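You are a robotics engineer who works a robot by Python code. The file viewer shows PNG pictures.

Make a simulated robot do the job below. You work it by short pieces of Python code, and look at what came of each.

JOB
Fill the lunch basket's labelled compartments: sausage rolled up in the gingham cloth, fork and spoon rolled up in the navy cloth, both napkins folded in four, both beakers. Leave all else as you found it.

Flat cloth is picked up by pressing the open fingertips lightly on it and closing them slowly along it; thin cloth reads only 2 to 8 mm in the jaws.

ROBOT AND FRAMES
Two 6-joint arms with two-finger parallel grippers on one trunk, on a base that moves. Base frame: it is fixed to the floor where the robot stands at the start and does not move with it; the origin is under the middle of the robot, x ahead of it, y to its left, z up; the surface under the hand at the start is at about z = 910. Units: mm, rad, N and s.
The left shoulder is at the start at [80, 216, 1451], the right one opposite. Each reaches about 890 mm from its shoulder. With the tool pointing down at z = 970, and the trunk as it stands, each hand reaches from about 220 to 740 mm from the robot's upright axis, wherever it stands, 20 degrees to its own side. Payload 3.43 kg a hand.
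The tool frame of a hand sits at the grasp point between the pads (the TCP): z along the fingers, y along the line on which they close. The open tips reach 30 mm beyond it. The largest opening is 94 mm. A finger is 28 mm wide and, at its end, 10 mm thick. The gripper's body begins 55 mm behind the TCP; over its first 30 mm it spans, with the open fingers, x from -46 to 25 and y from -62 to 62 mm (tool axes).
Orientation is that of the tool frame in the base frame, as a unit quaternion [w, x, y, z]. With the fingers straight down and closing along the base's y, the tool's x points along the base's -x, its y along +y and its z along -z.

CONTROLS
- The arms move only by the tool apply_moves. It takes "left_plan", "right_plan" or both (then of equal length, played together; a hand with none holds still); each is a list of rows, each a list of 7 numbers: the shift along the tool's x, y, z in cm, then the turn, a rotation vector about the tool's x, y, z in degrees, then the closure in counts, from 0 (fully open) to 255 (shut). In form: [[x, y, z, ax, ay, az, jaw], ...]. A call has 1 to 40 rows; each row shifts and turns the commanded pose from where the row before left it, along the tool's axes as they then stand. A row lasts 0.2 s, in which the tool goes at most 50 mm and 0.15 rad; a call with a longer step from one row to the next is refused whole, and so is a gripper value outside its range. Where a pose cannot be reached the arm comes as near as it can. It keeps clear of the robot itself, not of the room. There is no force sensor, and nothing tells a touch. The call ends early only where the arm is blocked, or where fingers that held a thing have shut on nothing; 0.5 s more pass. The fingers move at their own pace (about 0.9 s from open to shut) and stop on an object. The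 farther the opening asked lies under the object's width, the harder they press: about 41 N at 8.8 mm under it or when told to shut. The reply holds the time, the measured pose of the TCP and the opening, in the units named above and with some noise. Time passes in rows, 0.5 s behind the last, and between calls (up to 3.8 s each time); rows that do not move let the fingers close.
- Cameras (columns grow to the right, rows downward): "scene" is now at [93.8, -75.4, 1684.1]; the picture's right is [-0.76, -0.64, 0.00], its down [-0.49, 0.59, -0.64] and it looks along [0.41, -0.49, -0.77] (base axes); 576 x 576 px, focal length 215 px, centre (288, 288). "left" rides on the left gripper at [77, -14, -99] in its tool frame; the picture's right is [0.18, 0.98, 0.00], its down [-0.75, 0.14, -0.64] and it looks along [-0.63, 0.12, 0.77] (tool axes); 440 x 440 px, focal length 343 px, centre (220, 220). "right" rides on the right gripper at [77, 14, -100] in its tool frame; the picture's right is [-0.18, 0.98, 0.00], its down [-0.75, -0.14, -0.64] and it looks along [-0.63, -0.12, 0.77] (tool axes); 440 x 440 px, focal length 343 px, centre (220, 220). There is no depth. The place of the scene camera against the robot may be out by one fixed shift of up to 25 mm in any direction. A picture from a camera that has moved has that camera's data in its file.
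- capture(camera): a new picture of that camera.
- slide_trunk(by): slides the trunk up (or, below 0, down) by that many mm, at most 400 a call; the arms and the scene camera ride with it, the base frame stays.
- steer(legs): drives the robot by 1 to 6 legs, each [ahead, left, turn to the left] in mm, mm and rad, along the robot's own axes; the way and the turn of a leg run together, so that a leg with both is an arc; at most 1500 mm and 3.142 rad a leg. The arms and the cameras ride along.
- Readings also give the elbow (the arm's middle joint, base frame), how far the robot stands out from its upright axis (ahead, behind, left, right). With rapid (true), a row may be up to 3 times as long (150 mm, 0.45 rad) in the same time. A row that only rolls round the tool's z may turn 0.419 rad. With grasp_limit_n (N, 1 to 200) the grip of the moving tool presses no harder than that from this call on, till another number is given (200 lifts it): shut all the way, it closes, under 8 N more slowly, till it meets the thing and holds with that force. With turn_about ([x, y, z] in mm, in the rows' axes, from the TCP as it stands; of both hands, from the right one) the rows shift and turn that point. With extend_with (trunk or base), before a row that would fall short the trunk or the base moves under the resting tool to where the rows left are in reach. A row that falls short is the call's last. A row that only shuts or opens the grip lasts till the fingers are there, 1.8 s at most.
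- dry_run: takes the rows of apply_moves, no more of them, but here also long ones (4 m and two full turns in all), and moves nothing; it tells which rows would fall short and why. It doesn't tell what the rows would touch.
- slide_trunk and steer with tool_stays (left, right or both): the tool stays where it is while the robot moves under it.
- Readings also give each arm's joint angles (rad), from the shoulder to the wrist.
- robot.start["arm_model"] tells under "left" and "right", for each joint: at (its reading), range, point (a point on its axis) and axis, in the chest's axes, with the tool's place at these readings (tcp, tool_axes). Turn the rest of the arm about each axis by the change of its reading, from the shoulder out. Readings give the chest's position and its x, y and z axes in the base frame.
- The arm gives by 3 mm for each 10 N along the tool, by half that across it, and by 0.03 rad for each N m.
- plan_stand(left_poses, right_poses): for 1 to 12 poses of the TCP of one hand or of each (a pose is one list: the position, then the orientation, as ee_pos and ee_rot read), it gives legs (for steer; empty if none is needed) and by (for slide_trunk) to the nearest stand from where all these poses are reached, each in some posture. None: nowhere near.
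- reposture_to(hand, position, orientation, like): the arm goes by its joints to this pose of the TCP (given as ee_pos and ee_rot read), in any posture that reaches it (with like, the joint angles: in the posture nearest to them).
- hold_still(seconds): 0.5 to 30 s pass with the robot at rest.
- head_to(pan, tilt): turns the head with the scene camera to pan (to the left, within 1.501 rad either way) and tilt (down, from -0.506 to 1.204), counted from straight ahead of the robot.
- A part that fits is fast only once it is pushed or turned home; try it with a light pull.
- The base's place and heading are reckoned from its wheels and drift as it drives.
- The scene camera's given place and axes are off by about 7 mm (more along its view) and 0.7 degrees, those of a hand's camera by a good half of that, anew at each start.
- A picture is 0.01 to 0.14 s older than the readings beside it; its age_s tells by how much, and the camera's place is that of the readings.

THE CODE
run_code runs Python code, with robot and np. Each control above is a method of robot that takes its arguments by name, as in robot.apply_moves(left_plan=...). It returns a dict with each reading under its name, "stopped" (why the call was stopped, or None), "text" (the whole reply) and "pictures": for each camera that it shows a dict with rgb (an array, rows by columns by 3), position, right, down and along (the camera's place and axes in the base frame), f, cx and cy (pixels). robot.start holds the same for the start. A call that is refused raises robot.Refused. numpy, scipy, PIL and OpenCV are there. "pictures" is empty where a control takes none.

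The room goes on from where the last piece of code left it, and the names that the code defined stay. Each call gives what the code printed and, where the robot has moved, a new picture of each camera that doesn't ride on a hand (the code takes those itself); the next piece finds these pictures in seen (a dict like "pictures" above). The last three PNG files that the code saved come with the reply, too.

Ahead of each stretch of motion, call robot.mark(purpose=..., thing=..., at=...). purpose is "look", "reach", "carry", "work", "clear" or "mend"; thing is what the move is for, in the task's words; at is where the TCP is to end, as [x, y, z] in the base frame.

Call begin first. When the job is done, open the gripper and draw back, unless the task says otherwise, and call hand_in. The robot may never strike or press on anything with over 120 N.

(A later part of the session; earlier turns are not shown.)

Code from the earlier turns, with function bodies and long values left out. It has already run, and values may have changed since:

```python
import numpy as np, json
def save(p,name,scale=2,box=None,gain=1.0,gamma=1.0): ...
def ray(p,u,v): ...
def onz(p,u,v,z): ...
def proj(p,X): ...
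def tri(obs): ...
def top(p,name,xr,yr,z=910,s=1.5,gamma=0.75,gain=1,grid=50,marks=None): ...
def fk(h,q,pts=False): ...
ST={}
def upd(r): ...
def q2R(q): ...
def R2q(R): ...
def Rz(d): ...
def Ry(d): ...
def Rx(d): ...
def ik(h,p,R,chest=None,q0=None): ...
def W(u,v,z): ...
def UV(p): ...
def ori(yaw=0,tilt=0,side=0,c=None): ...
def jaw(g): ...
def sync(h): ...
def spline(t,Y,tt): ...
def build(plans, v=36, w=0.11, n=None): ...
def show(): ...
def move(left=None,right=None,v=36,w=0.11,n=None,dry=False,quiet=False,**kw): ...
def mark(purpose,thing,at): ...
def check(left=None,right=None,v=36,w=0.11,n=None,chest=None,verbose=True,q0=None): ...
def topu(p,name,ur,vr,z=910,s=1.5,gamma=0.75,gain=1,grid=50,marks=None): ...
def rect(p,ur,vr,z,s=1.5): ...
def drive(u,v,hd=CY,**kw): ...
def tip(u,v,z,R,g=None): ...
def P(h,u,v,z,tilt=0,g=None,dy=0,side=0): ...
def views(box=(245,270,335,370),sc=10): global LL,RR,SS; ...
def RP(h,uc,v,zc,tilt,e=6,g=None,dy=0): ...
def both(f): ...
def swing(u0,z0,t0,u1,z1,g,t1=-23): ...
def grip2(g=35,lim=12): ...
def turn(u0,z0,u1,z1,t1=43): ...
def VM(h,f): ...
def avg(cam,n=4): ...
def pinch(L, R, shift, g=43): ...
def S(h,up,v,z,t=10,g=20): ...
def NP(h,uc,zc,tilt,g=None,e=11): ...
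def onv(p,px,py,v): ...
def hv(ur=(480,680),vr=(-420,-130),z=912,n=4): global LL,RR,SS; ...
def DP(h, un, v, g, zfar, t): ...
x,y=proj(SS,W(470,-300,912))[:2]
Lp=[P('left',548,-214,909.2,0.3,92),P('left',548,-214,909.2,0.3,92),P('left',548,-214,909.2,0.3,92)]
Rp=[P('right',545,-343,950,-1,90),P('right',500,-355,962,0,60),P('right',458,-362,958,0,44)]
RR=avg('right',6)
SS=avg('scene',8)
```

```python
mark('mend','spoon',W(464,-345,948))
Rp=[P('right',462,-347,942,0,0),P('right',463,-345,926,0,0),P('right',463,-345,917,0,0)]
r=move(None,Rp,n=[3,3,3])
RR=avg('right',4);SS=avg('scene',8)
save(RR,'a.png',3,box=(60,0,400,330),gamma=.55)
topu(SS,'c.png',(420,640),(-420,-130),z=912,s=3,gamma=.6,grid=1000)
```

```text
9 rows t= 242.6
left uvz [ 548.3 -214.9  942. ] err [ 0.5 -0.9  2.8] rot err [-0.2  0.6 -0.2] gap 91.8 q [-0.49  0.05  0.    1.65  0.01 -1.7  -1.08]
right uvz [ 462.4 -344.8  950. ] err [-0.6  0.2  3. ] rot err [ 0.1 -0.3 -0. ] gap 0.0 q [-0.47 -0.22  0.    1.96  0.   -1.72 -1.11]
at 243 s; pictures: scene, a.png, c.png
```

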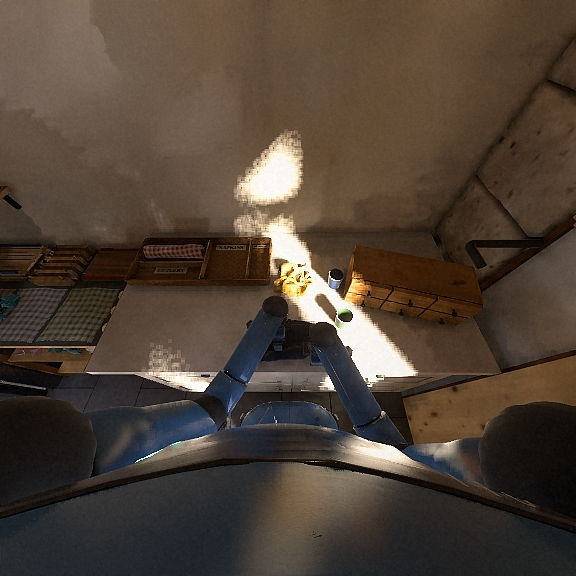

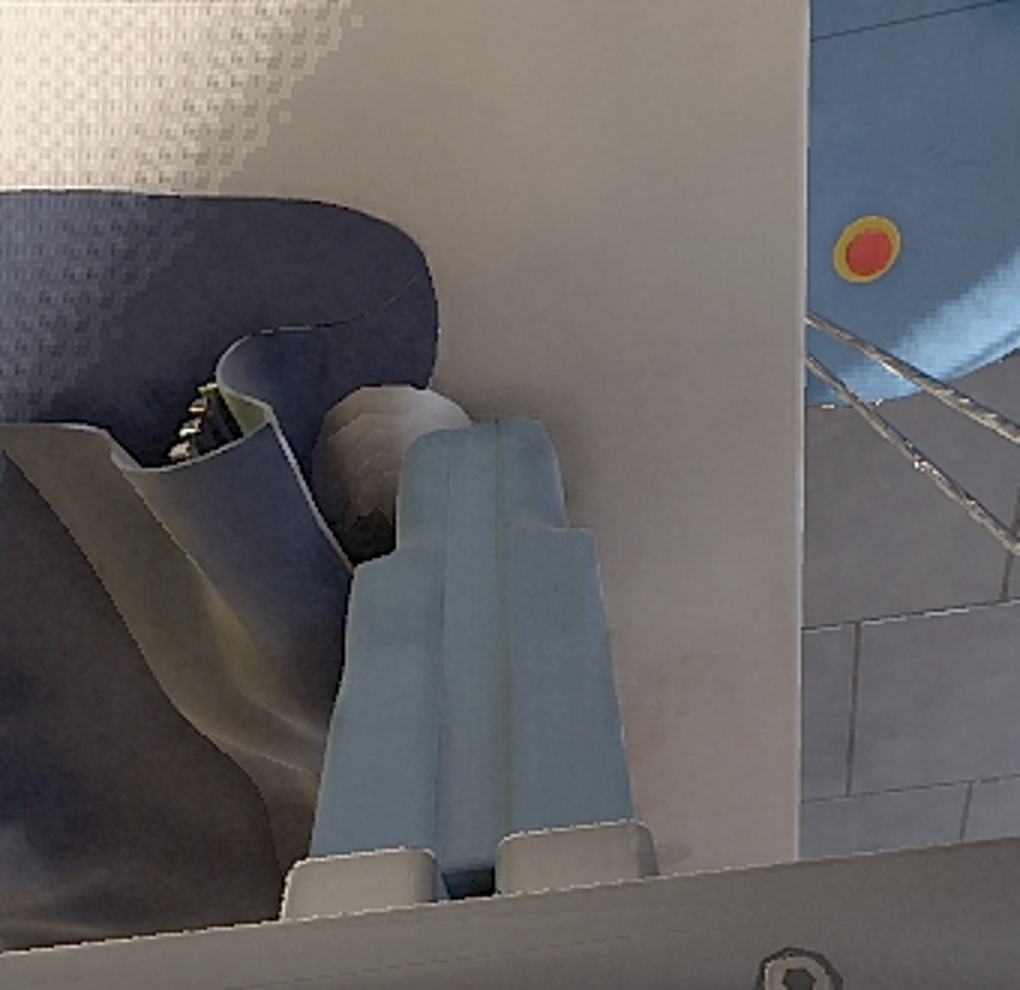

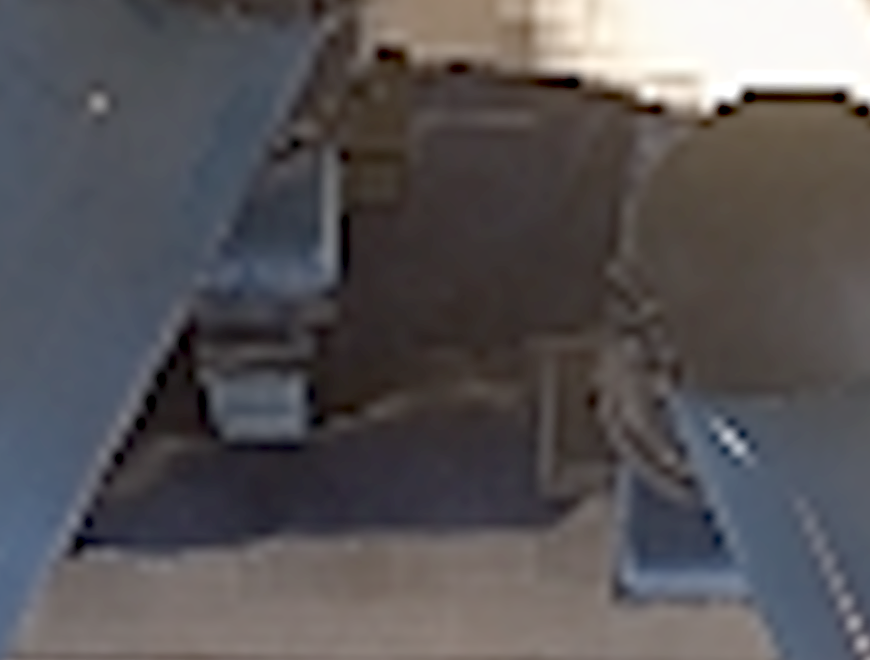

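```python
mark('mend','spoon',W(464,-400,946))
Rp=[P('right',465,-360,917.5,0,0),P('right',465,-385,916.5,0,0),P('right',465,-402,915.5,0,0)]
r=move(None,Rp,n=[3,4,3])
RR=avg('right',4);SS=avg('scene',8)
save(RR,'a.png',3,box=(60,0,400,330),gamma=.55)
topu(SS,'c.png',(420,640),(-480,-130),z=912,s=3,gamma=.6,grid=1000)
```

```text
10 rows t= 244.9
left uvz [ 549.2 -215.2  941.9] err [ 1.3 -1.2  2.7] rot err [-0.3  0.6 -0.1] gap 92.1 q [-0.49  0.05  0.    1.65  0.01 -1.7  -1.08]
right uvz [ 464.2 -401.9  945.2] err [-0.8  0.1 -0.3] rot err [ 0.1 -0.1 -0.1] gap 0.0 q [-0.26 -0.28  0.    1.98  0.   -1.7  -1.31]
at 245 s; pictures: scene, a.png, c.png
```

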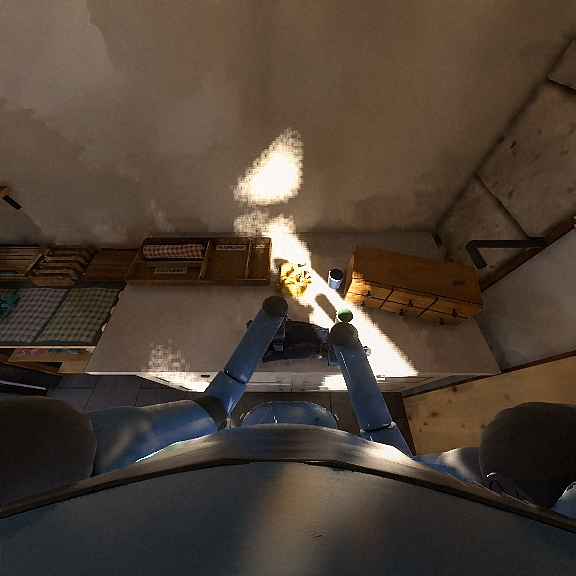

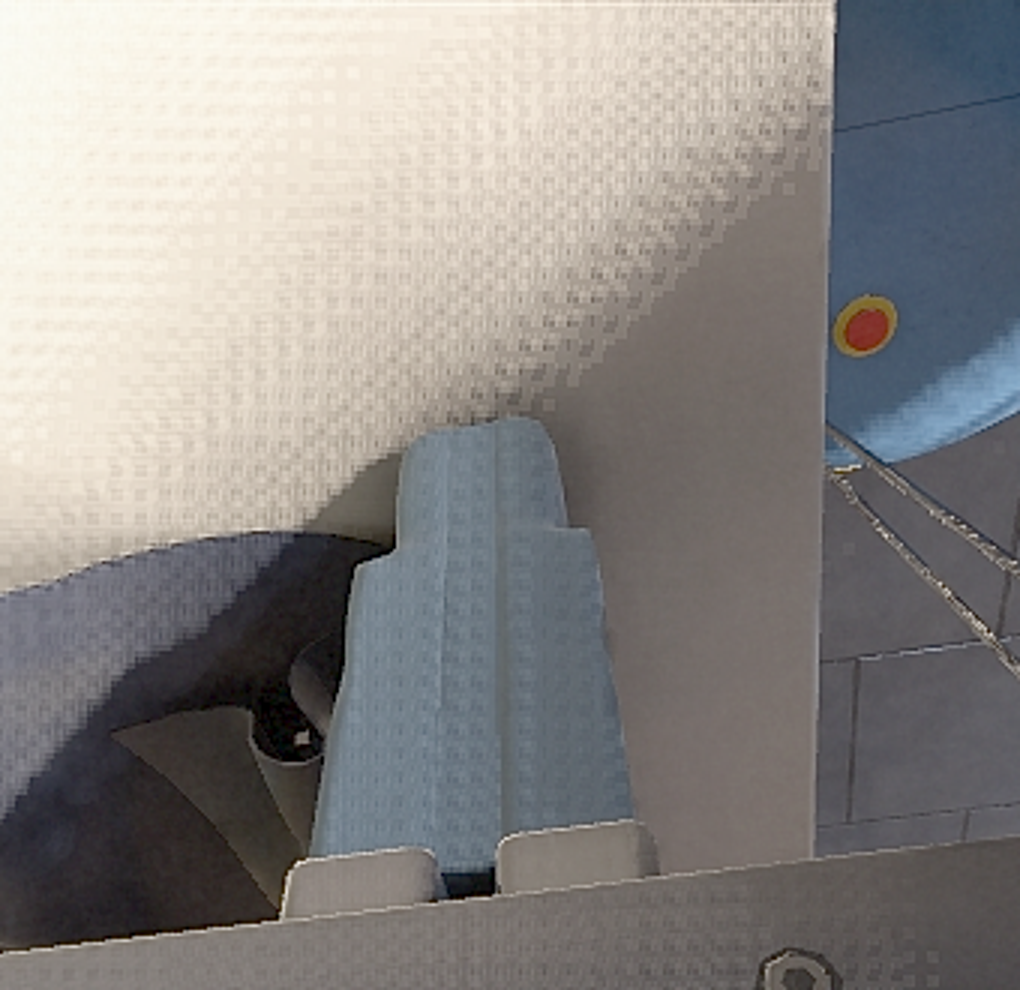

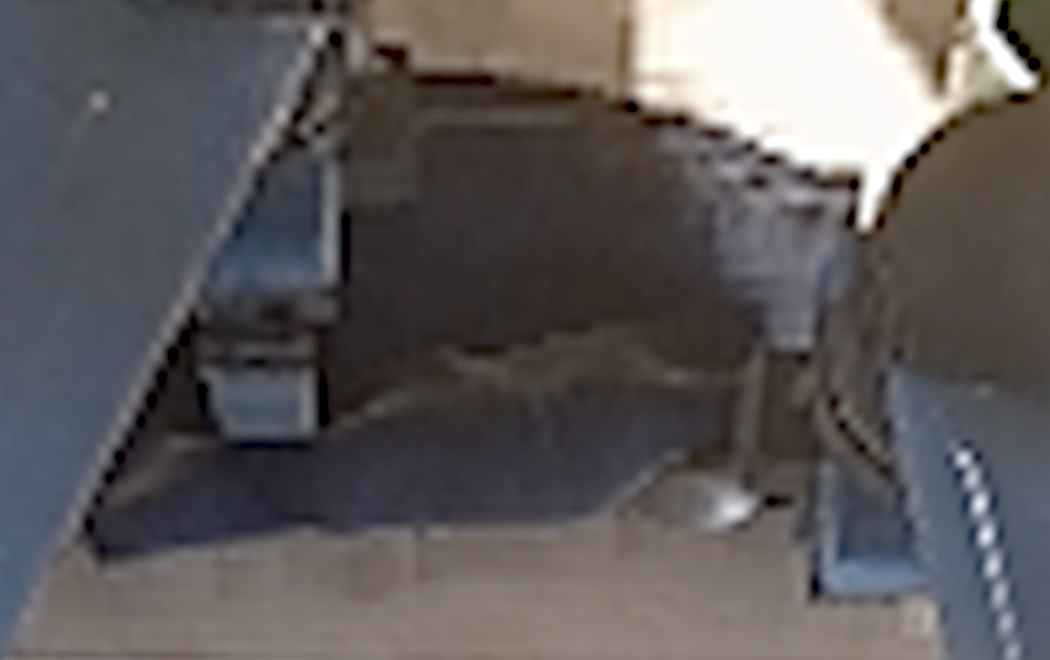

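```python
Rp=[P('right',463,-400,940,0,10),P('right',458,-372,952,0,46)]
r=move(None,Rp,n=[2,3])
RR=avg('right',6);SS=avg('scene',8)
save(RR,'a.png',3,box=(60,0,400,330),gamma=.55)
topu(RR,'b.png',(410,540),(-430,-270),z=917,s=6,gamma=.55,grid=10)
LL=avg('left',4);save(LL,'c.png',2,gamma=.6)
```

```text
5 rows t= 246.5
left uvz [ 549.2 -215.2  941.7] err [ 1.3 -1.2  2.5] rot err [-0.3  0.5 -0.1] gap 91.8 q [-0.49  0.05  0.    1.65  0.   -1.7  -1.08]
right uvz [ 457.  -372.   981.5] err [-1.  -0.  -0.5] rot err [-0.  -0.2 -0.1] gap 45.5 q [-0.39 -0.26  0.    2.09 -0.   -1.82 -1.19]
at 247 s; pictures: scene, a.png, b.png, c.png
```

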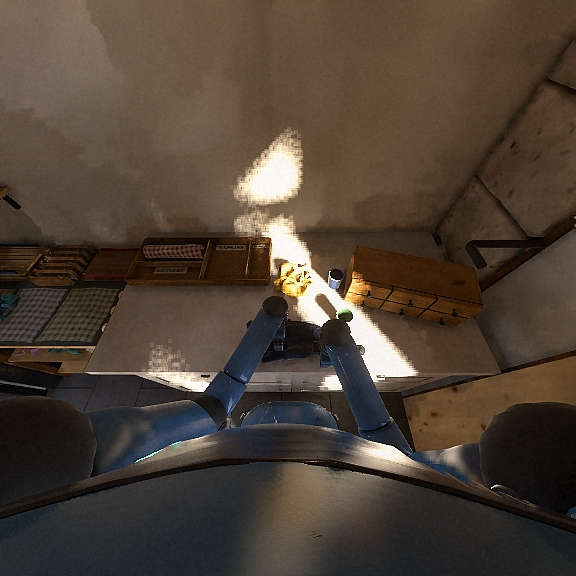

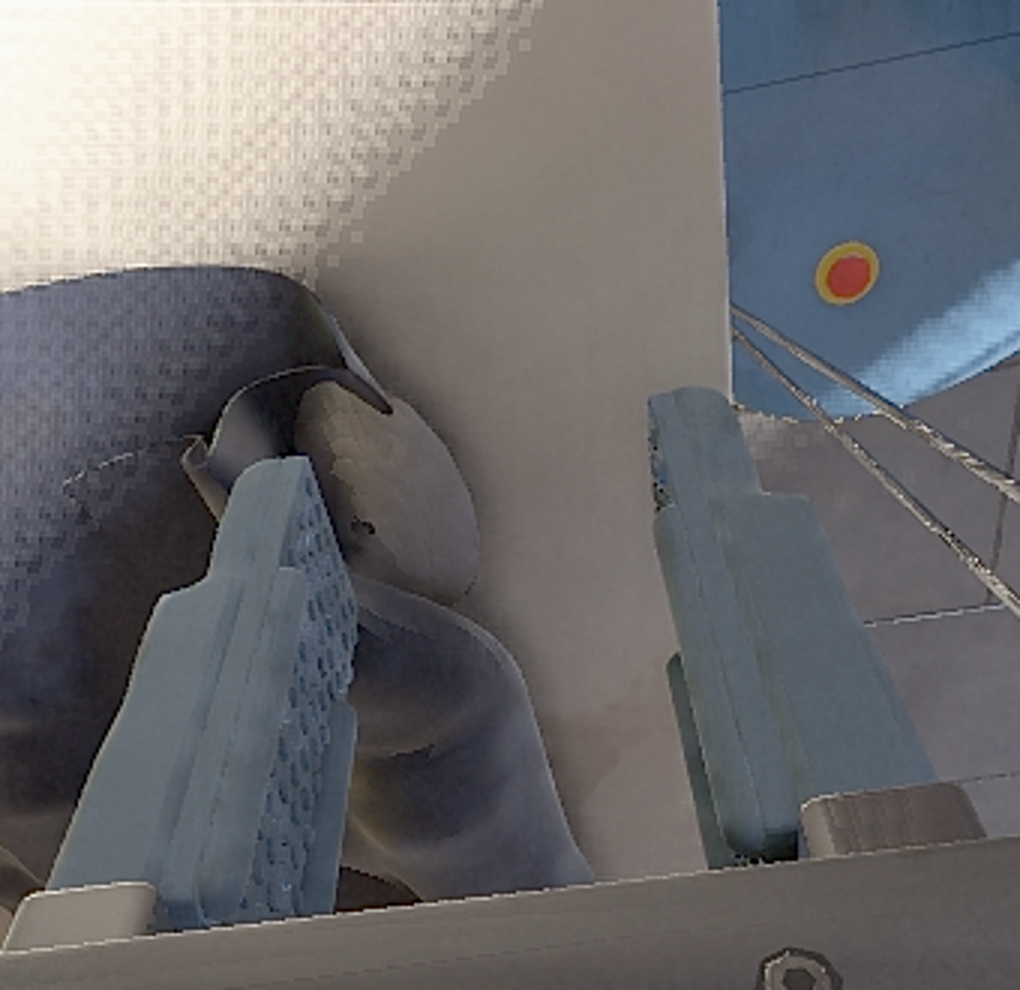

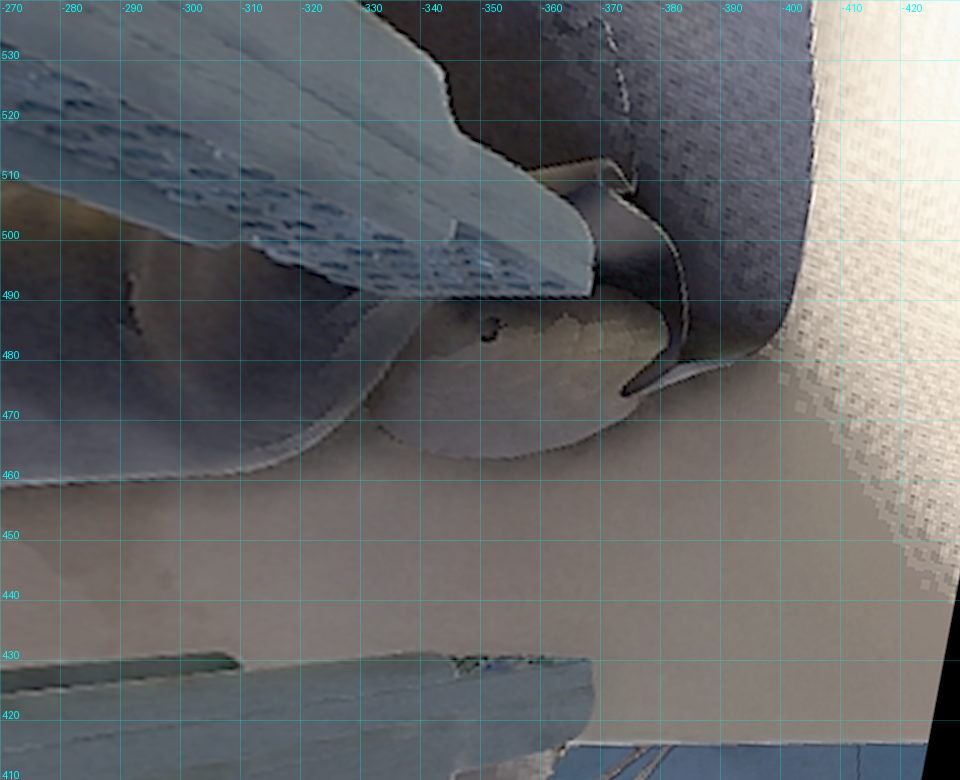

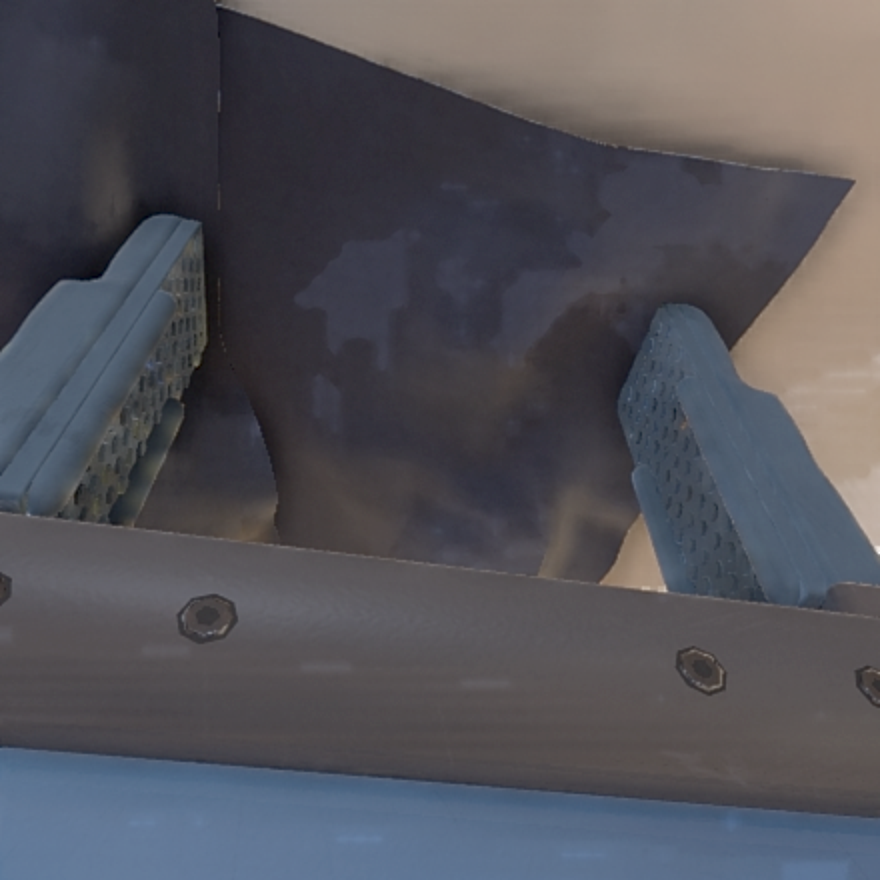

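```python
mark('mend','spoon',W(468,-355,946))
Rp=[P('right',467,-358,934,0,0),P('right',468,-355,921,0,0),P('right',468,-355,912,0,0)]
Lp=[P('left',548,-214,909,0.3,92),P('left',548,-214,908,0.3,92),P('left',548,-214,905.5,0.3,92)]
r=move(Lp,Rp,n=[4,2,3])
RR=avg('right',4);save(RR,'a.png',3,box=(60,0,400,330),gamma=.55)
if ST['right_ee_pos'][2]>943.5:
    mark('mend','navy cloth',W(552,-170,942))
    r=move([P('left',553,-170,905.5,0.3,92)],None,n=[9])
RR=avg('right',4);SS=avg('scene',8)
save(RR,'b.png',3,box=(60,0,400,330),gamma=.55)
topu(SS,'c.png',(420,640),(-430,-80),z=912,s=3,gamma=.6,grid=1000)
```

```text
9 rows t= 248.5
left uvz [ 548.7 -215.1  941.7] err [ 0.8 -1.1  6.2] rot err [-0.4  0.7 -0.1] gap 91.8 q [-0.48  0.06  0.    1.64  0.01 -1.7  -1.08]
right uvz [ 467.1 -354.2  949.3] err [-0.9  0.8  7.3] rot err [ 0.2 -0.6 -0. ] gap 0.0 q [-0.43 -0.22  0.    1.95  0.   -1.72 -1.15]
9 rows t= 250.9
left uvz [ 552.6 -173.7  941.9] err [-0.2 -3.7  6.4] rot err [-0.6  0.9  0.5] gap 92.1 q [-0.37  0.02  0.    1.69  0.02 -1.71 -1.18]
right uvz [ 468.4 -352.9  949.2] err [0.4 2.1 7.2] rot err [ 0.7 -0.8 -0. ] gap 0.0 q [-0.43 -0.22  0.    1.95  0.01 -1.71 -1.15]
at 251 s; pictures: scene, a.png, b.png, c.png
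```

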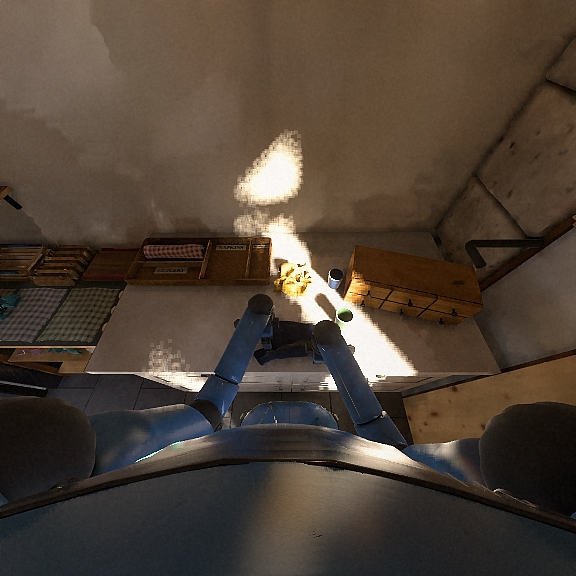

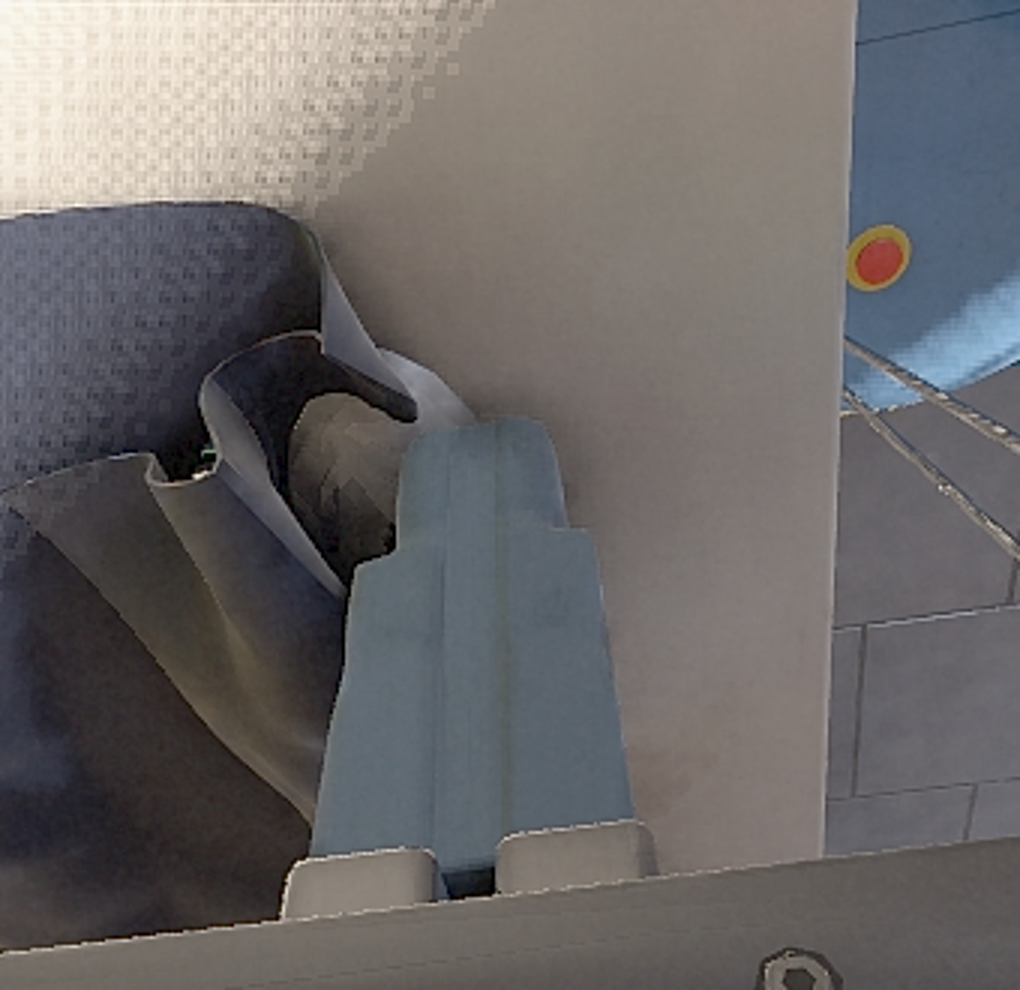

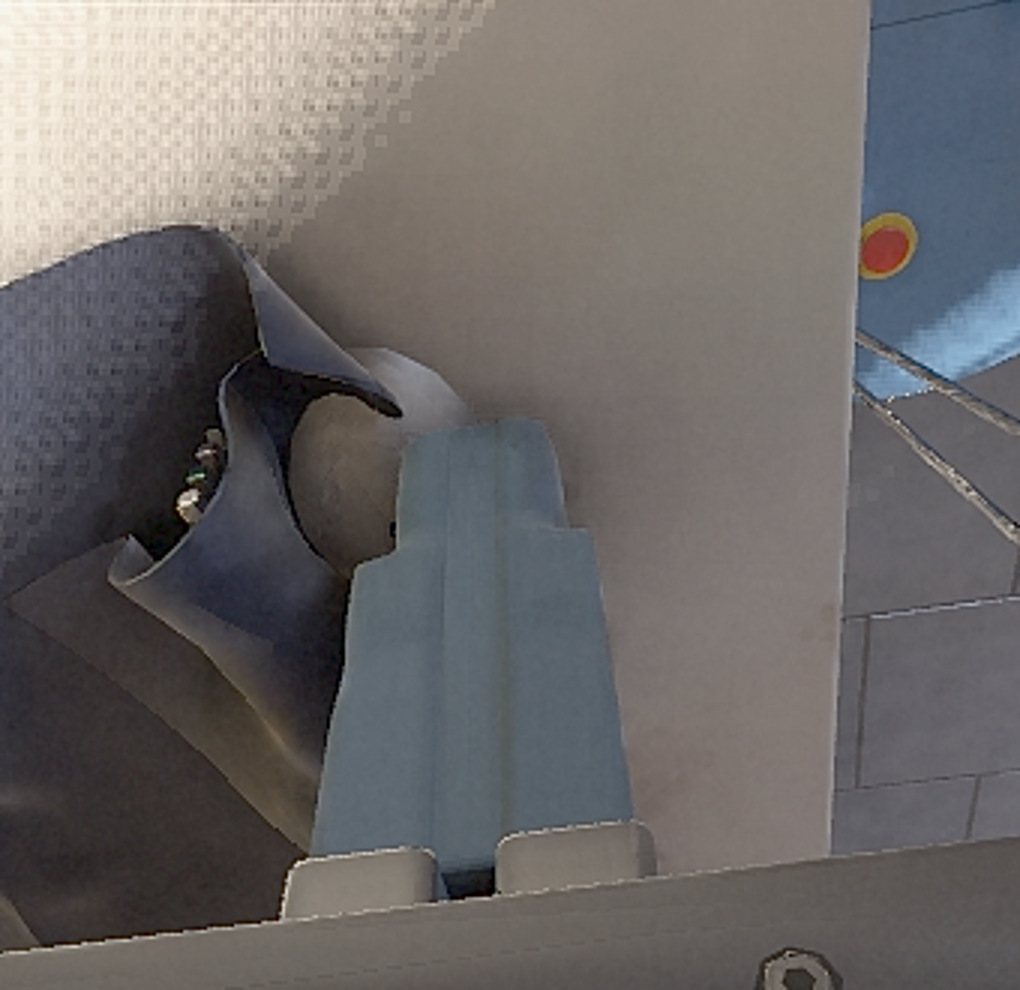

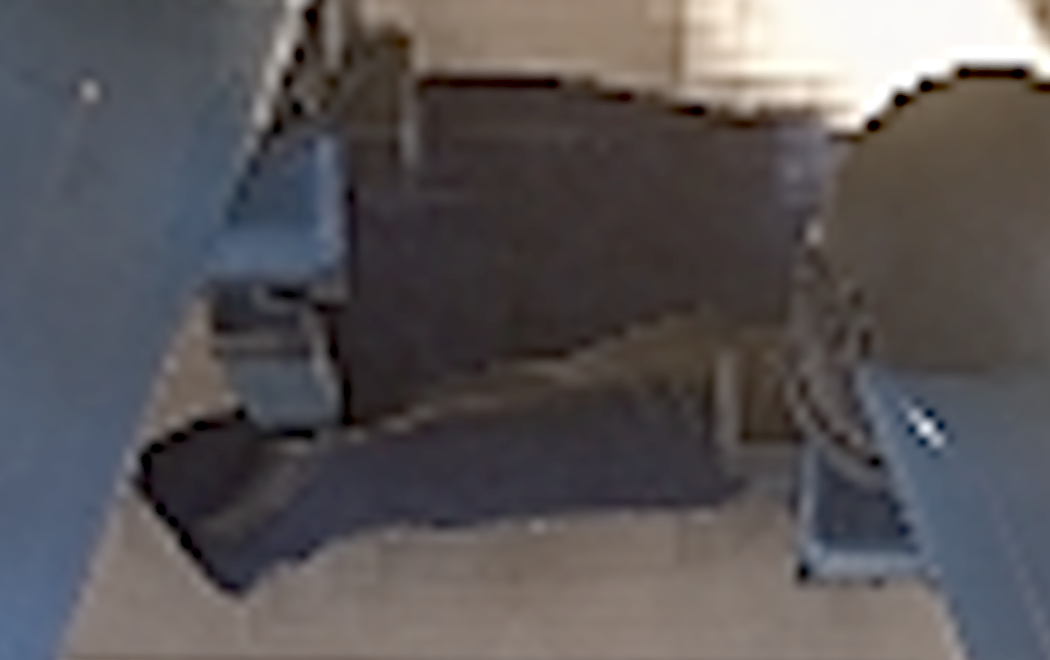

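```python
mark('mend','spoon',W(474,-358,975))
Lp=[P('left',553,-174,908.5,0.3,92),P('left',553,-174,908.5,0.3,92)]
Rp=[P('right',468,-355,936,0,0),P('right',476,-360,946,0,40)]
r=move(Lp,Rp,n=[2,3])
RR=avg('right',6);SS=avg('scene',8)
save(RR,'a.png',4,box=(90,40,340,300),gamma=.55)
topu(RR,'b.png',(430,550),(-420,-280),z=918,s=6,gamma=.55,grid=10)
LL=avg('left',4);save(LL,'c.png',2,gamma=.6)
```

```text
5 rows t= 252.2
left uvz [ 553.4 -174.5  941.6] err [ 0.5 -0.5  3.1] rot err [ 0.1  0.5 -0. ] gap 92.1 q [-0.39  0.02  0.    1.69  0.   -1.71 -1.18]
right uvz [ 475.7 -360.3  975.3] err [-0.3 -0.3 -0.7] rot err [ 0.   0.2 -0.1] gap 40.0 q [-0.4  -0.2   0.    2.01  0.   -1.81 -1.18]
at 252 s; pictures: scene, a.png, b.png, c.png
```

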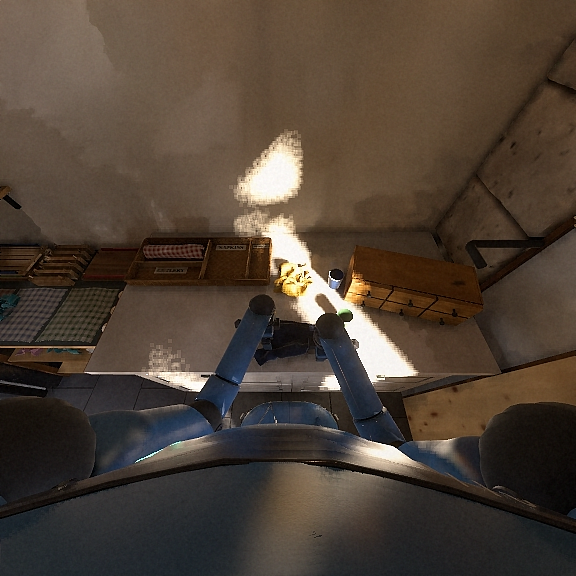

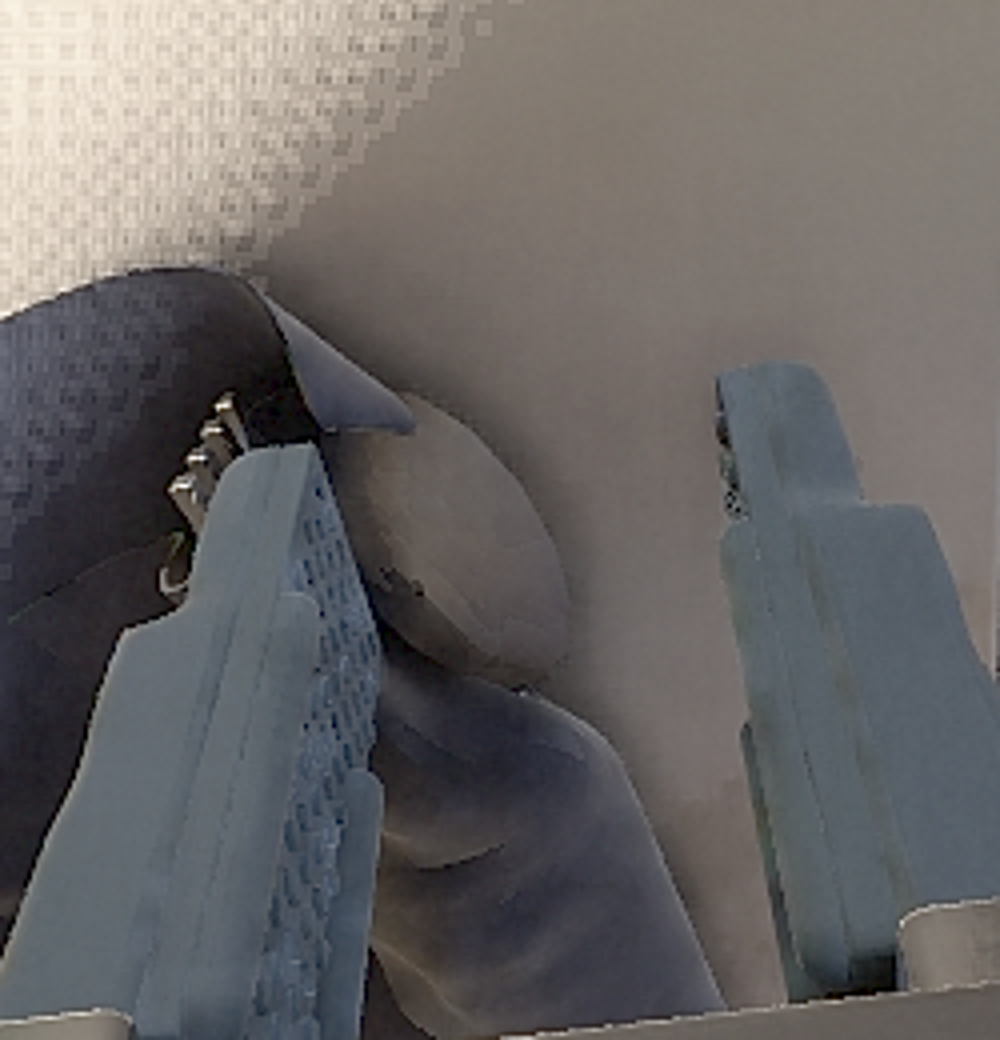

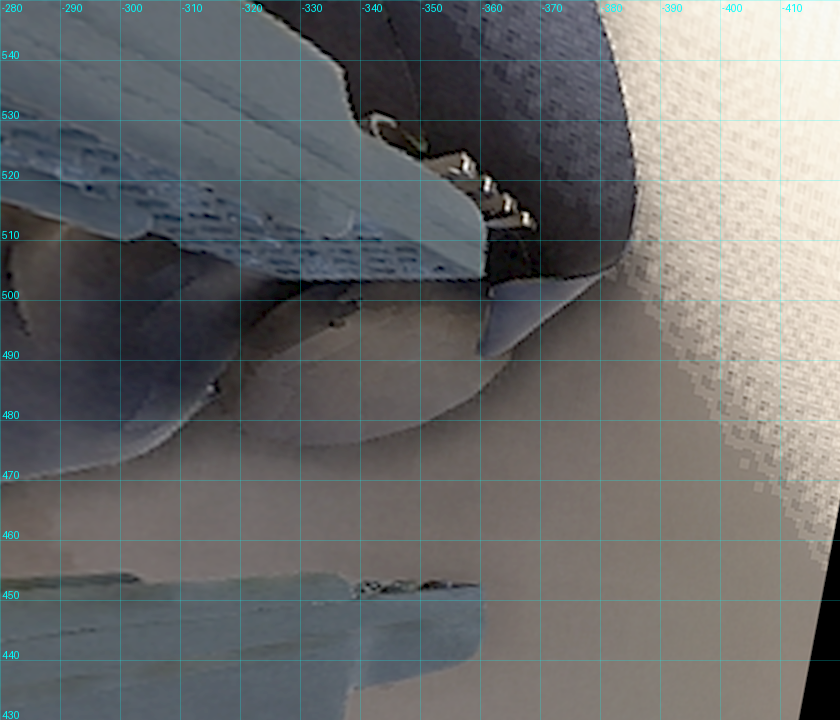

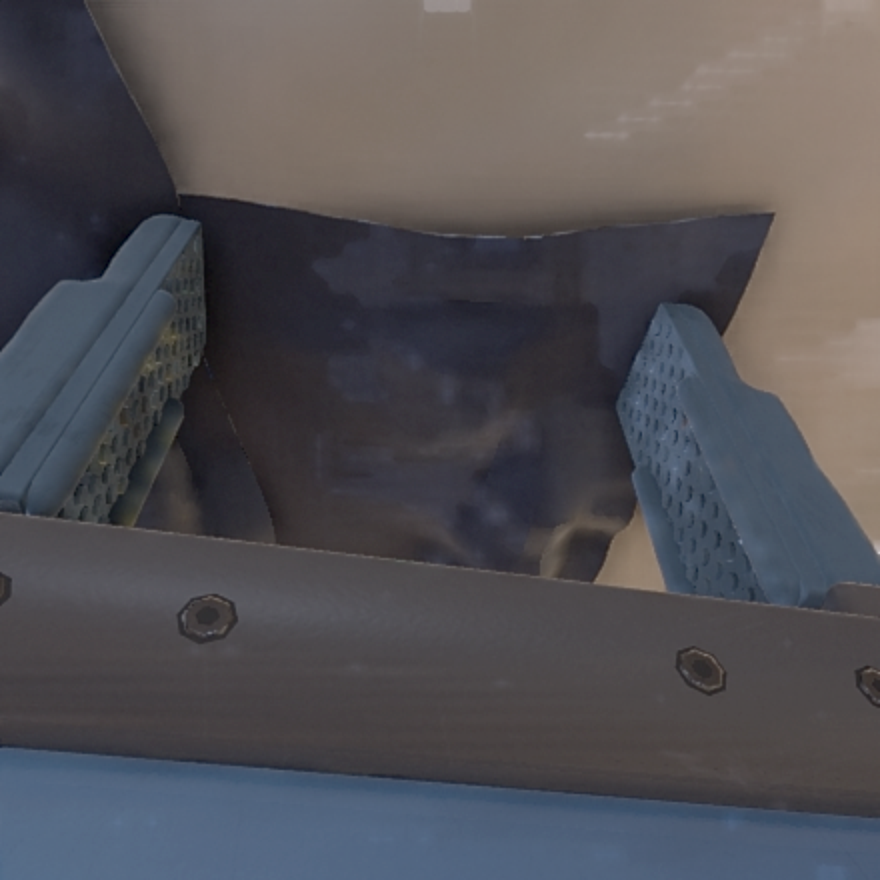

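```python
mark('mend','navy cloth',W(580,-270,985))
Lp=[P('left',555,-176,935,0,85),P('left',580,-200,950,0,43)]
Rp=[P('right',520,-352,952,0,43),P('right',570,-335,950,0,43)]
r=move(Lp,Rp,n=[2,4])
RR=avg('right',4);LL=avg('left',4);SS=avg('scene',8)
topu(RR,'a.png',(470,680),(-430,-130),z=912,s=3.3,gamma=.55,grid=20)
topu(LL,'b.png',(470,680),(-400,-100),z=912,s=3.3,gamma=.55,grid=20)
topu(SS,'c.png',(420,660),(-430,-80),z=912,s=3,gamma=.6,grid=50)
```

```text
6 rows t= 254.0
left uvz [ 580.3 -200.5  980.6] err [ 0.3 -0.5  0.6] rot err [ 0.1 -0.2 -0. ] gap 43.3 q [-0.42  0.12  0.    1.69 -0.   -1.8  -1.14]
right uvz [ 570.1 -334.8  979.9] err [ 0.1  0.2 -0.1] rot err [ 0.   0.2 -0.1] gap 42.9 q [-0.36  0.07  0.    1.75  0.   -1.82 -1.21]
at 254 s; pictures: scene, a.png, b.png, c.png
```

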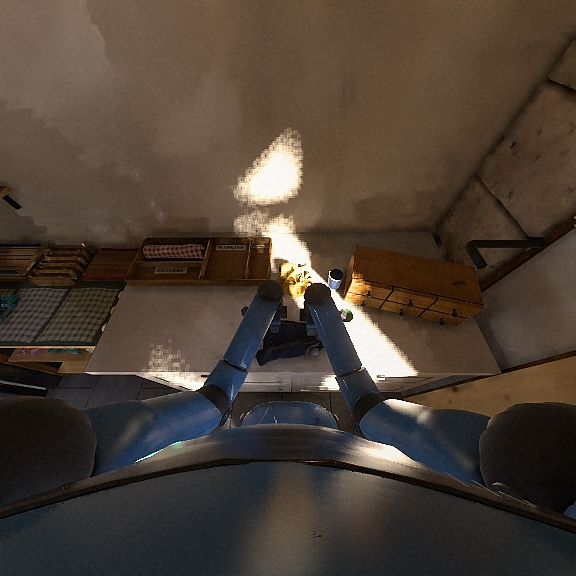

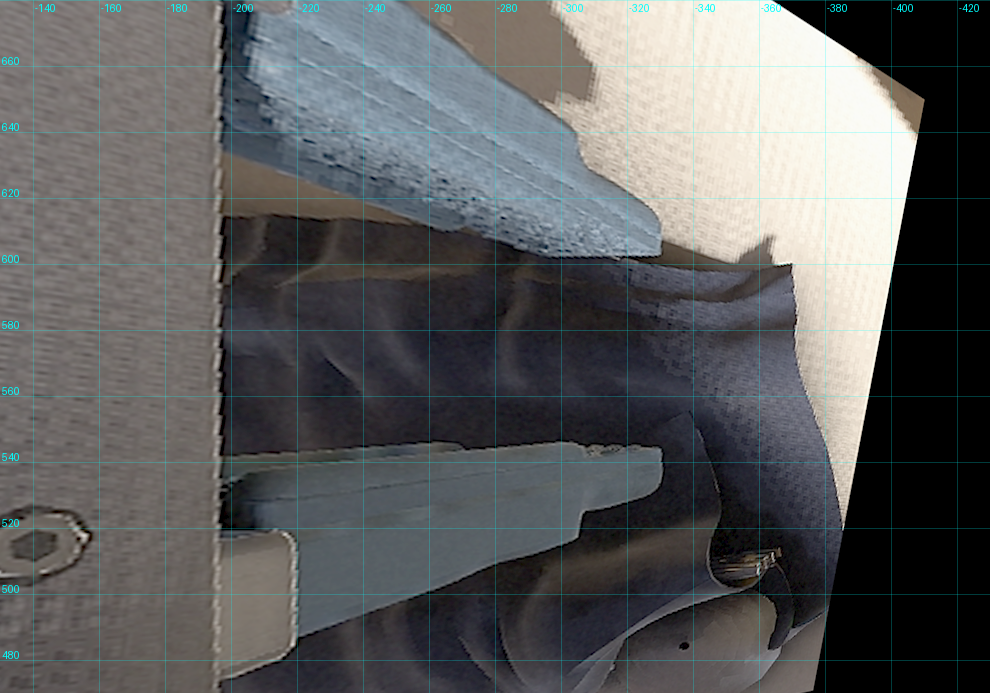

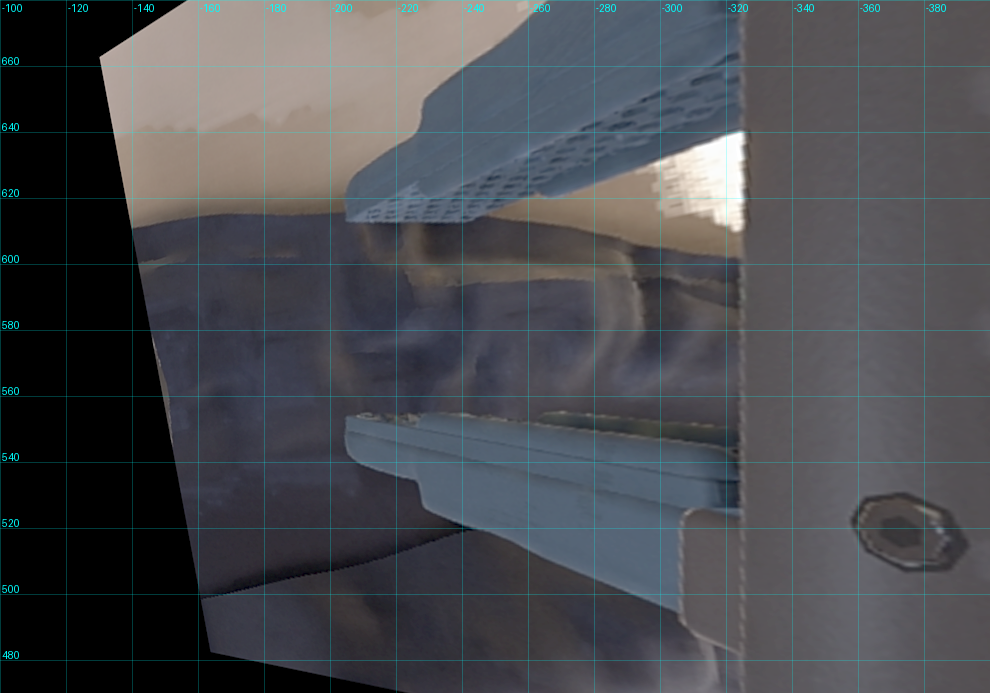

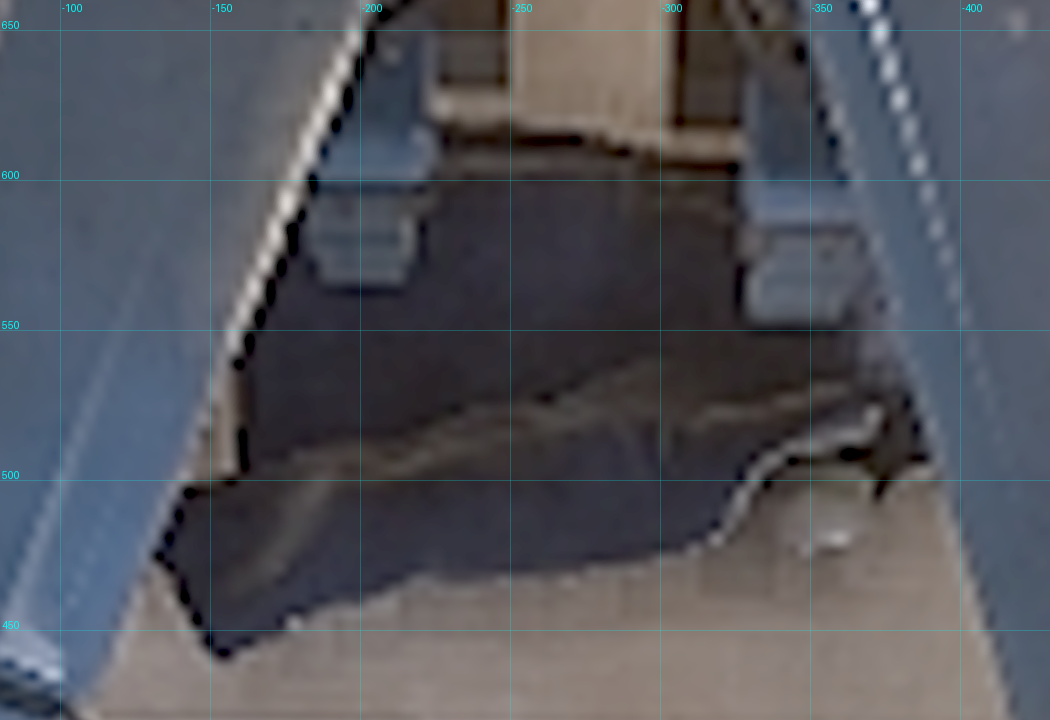

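```python
mark('mend','navy cloth',W(560,-270,940))
r=move([P('left',581.5,-186,928,0.5,43)],[P('right',566,-357,928,0.5,43)],quiet=True,grasp_limit_n=200)
ok=pinch((581.5,-186),(566,-357),-18)
print(ok)
if ok:
    mark('mend','navy cloth',W(580,-270,1100))
    Lp=[P('left',572,-186,918,0,0),P('left',622,-186,935,2,0),P('left',614,-186,990,8,0),P('left',596,-186,1070,18,0)]
    Rp=[P('right',560,-357,918,0,0),P('right',626,-360,935,2,0),P('right',616,-360,990,8,0),P('right',596,-360,1070,18,0)]
    if check(Lp,Rp,verbose=False): r=move(Lp,Rp,n=[1,3,4,7])
hv(ur=(420,700),vr=(-430,-80))
save(SS,'c.png',8,box=(235,270,345,390),gamma=.6)
```

```text
press z [941.5, 941.5]
gaps [1.9, 2.2]
True
15 rows t= 261.2
left uvz [ 587.  -185.8 1098.2] err [ 0.2  0.2 -0.3] rot err [ 0.1 -0.  -0.1] gap 1.9 q [-0.45  0.05  0.    2.12 -0.14 -1.89 -1.18]
right uvz [ 586.2 -359.8 1098.1] err [-0.5  0.2 -0.4] rot err [-0.2  0.1 -0. ] gap 2.2 q [-0.35  0.02  0.    2.16 -0.11 -1.88 -1.28]
at 262 s; pictures: scene, a.png, b.png, c.png
```

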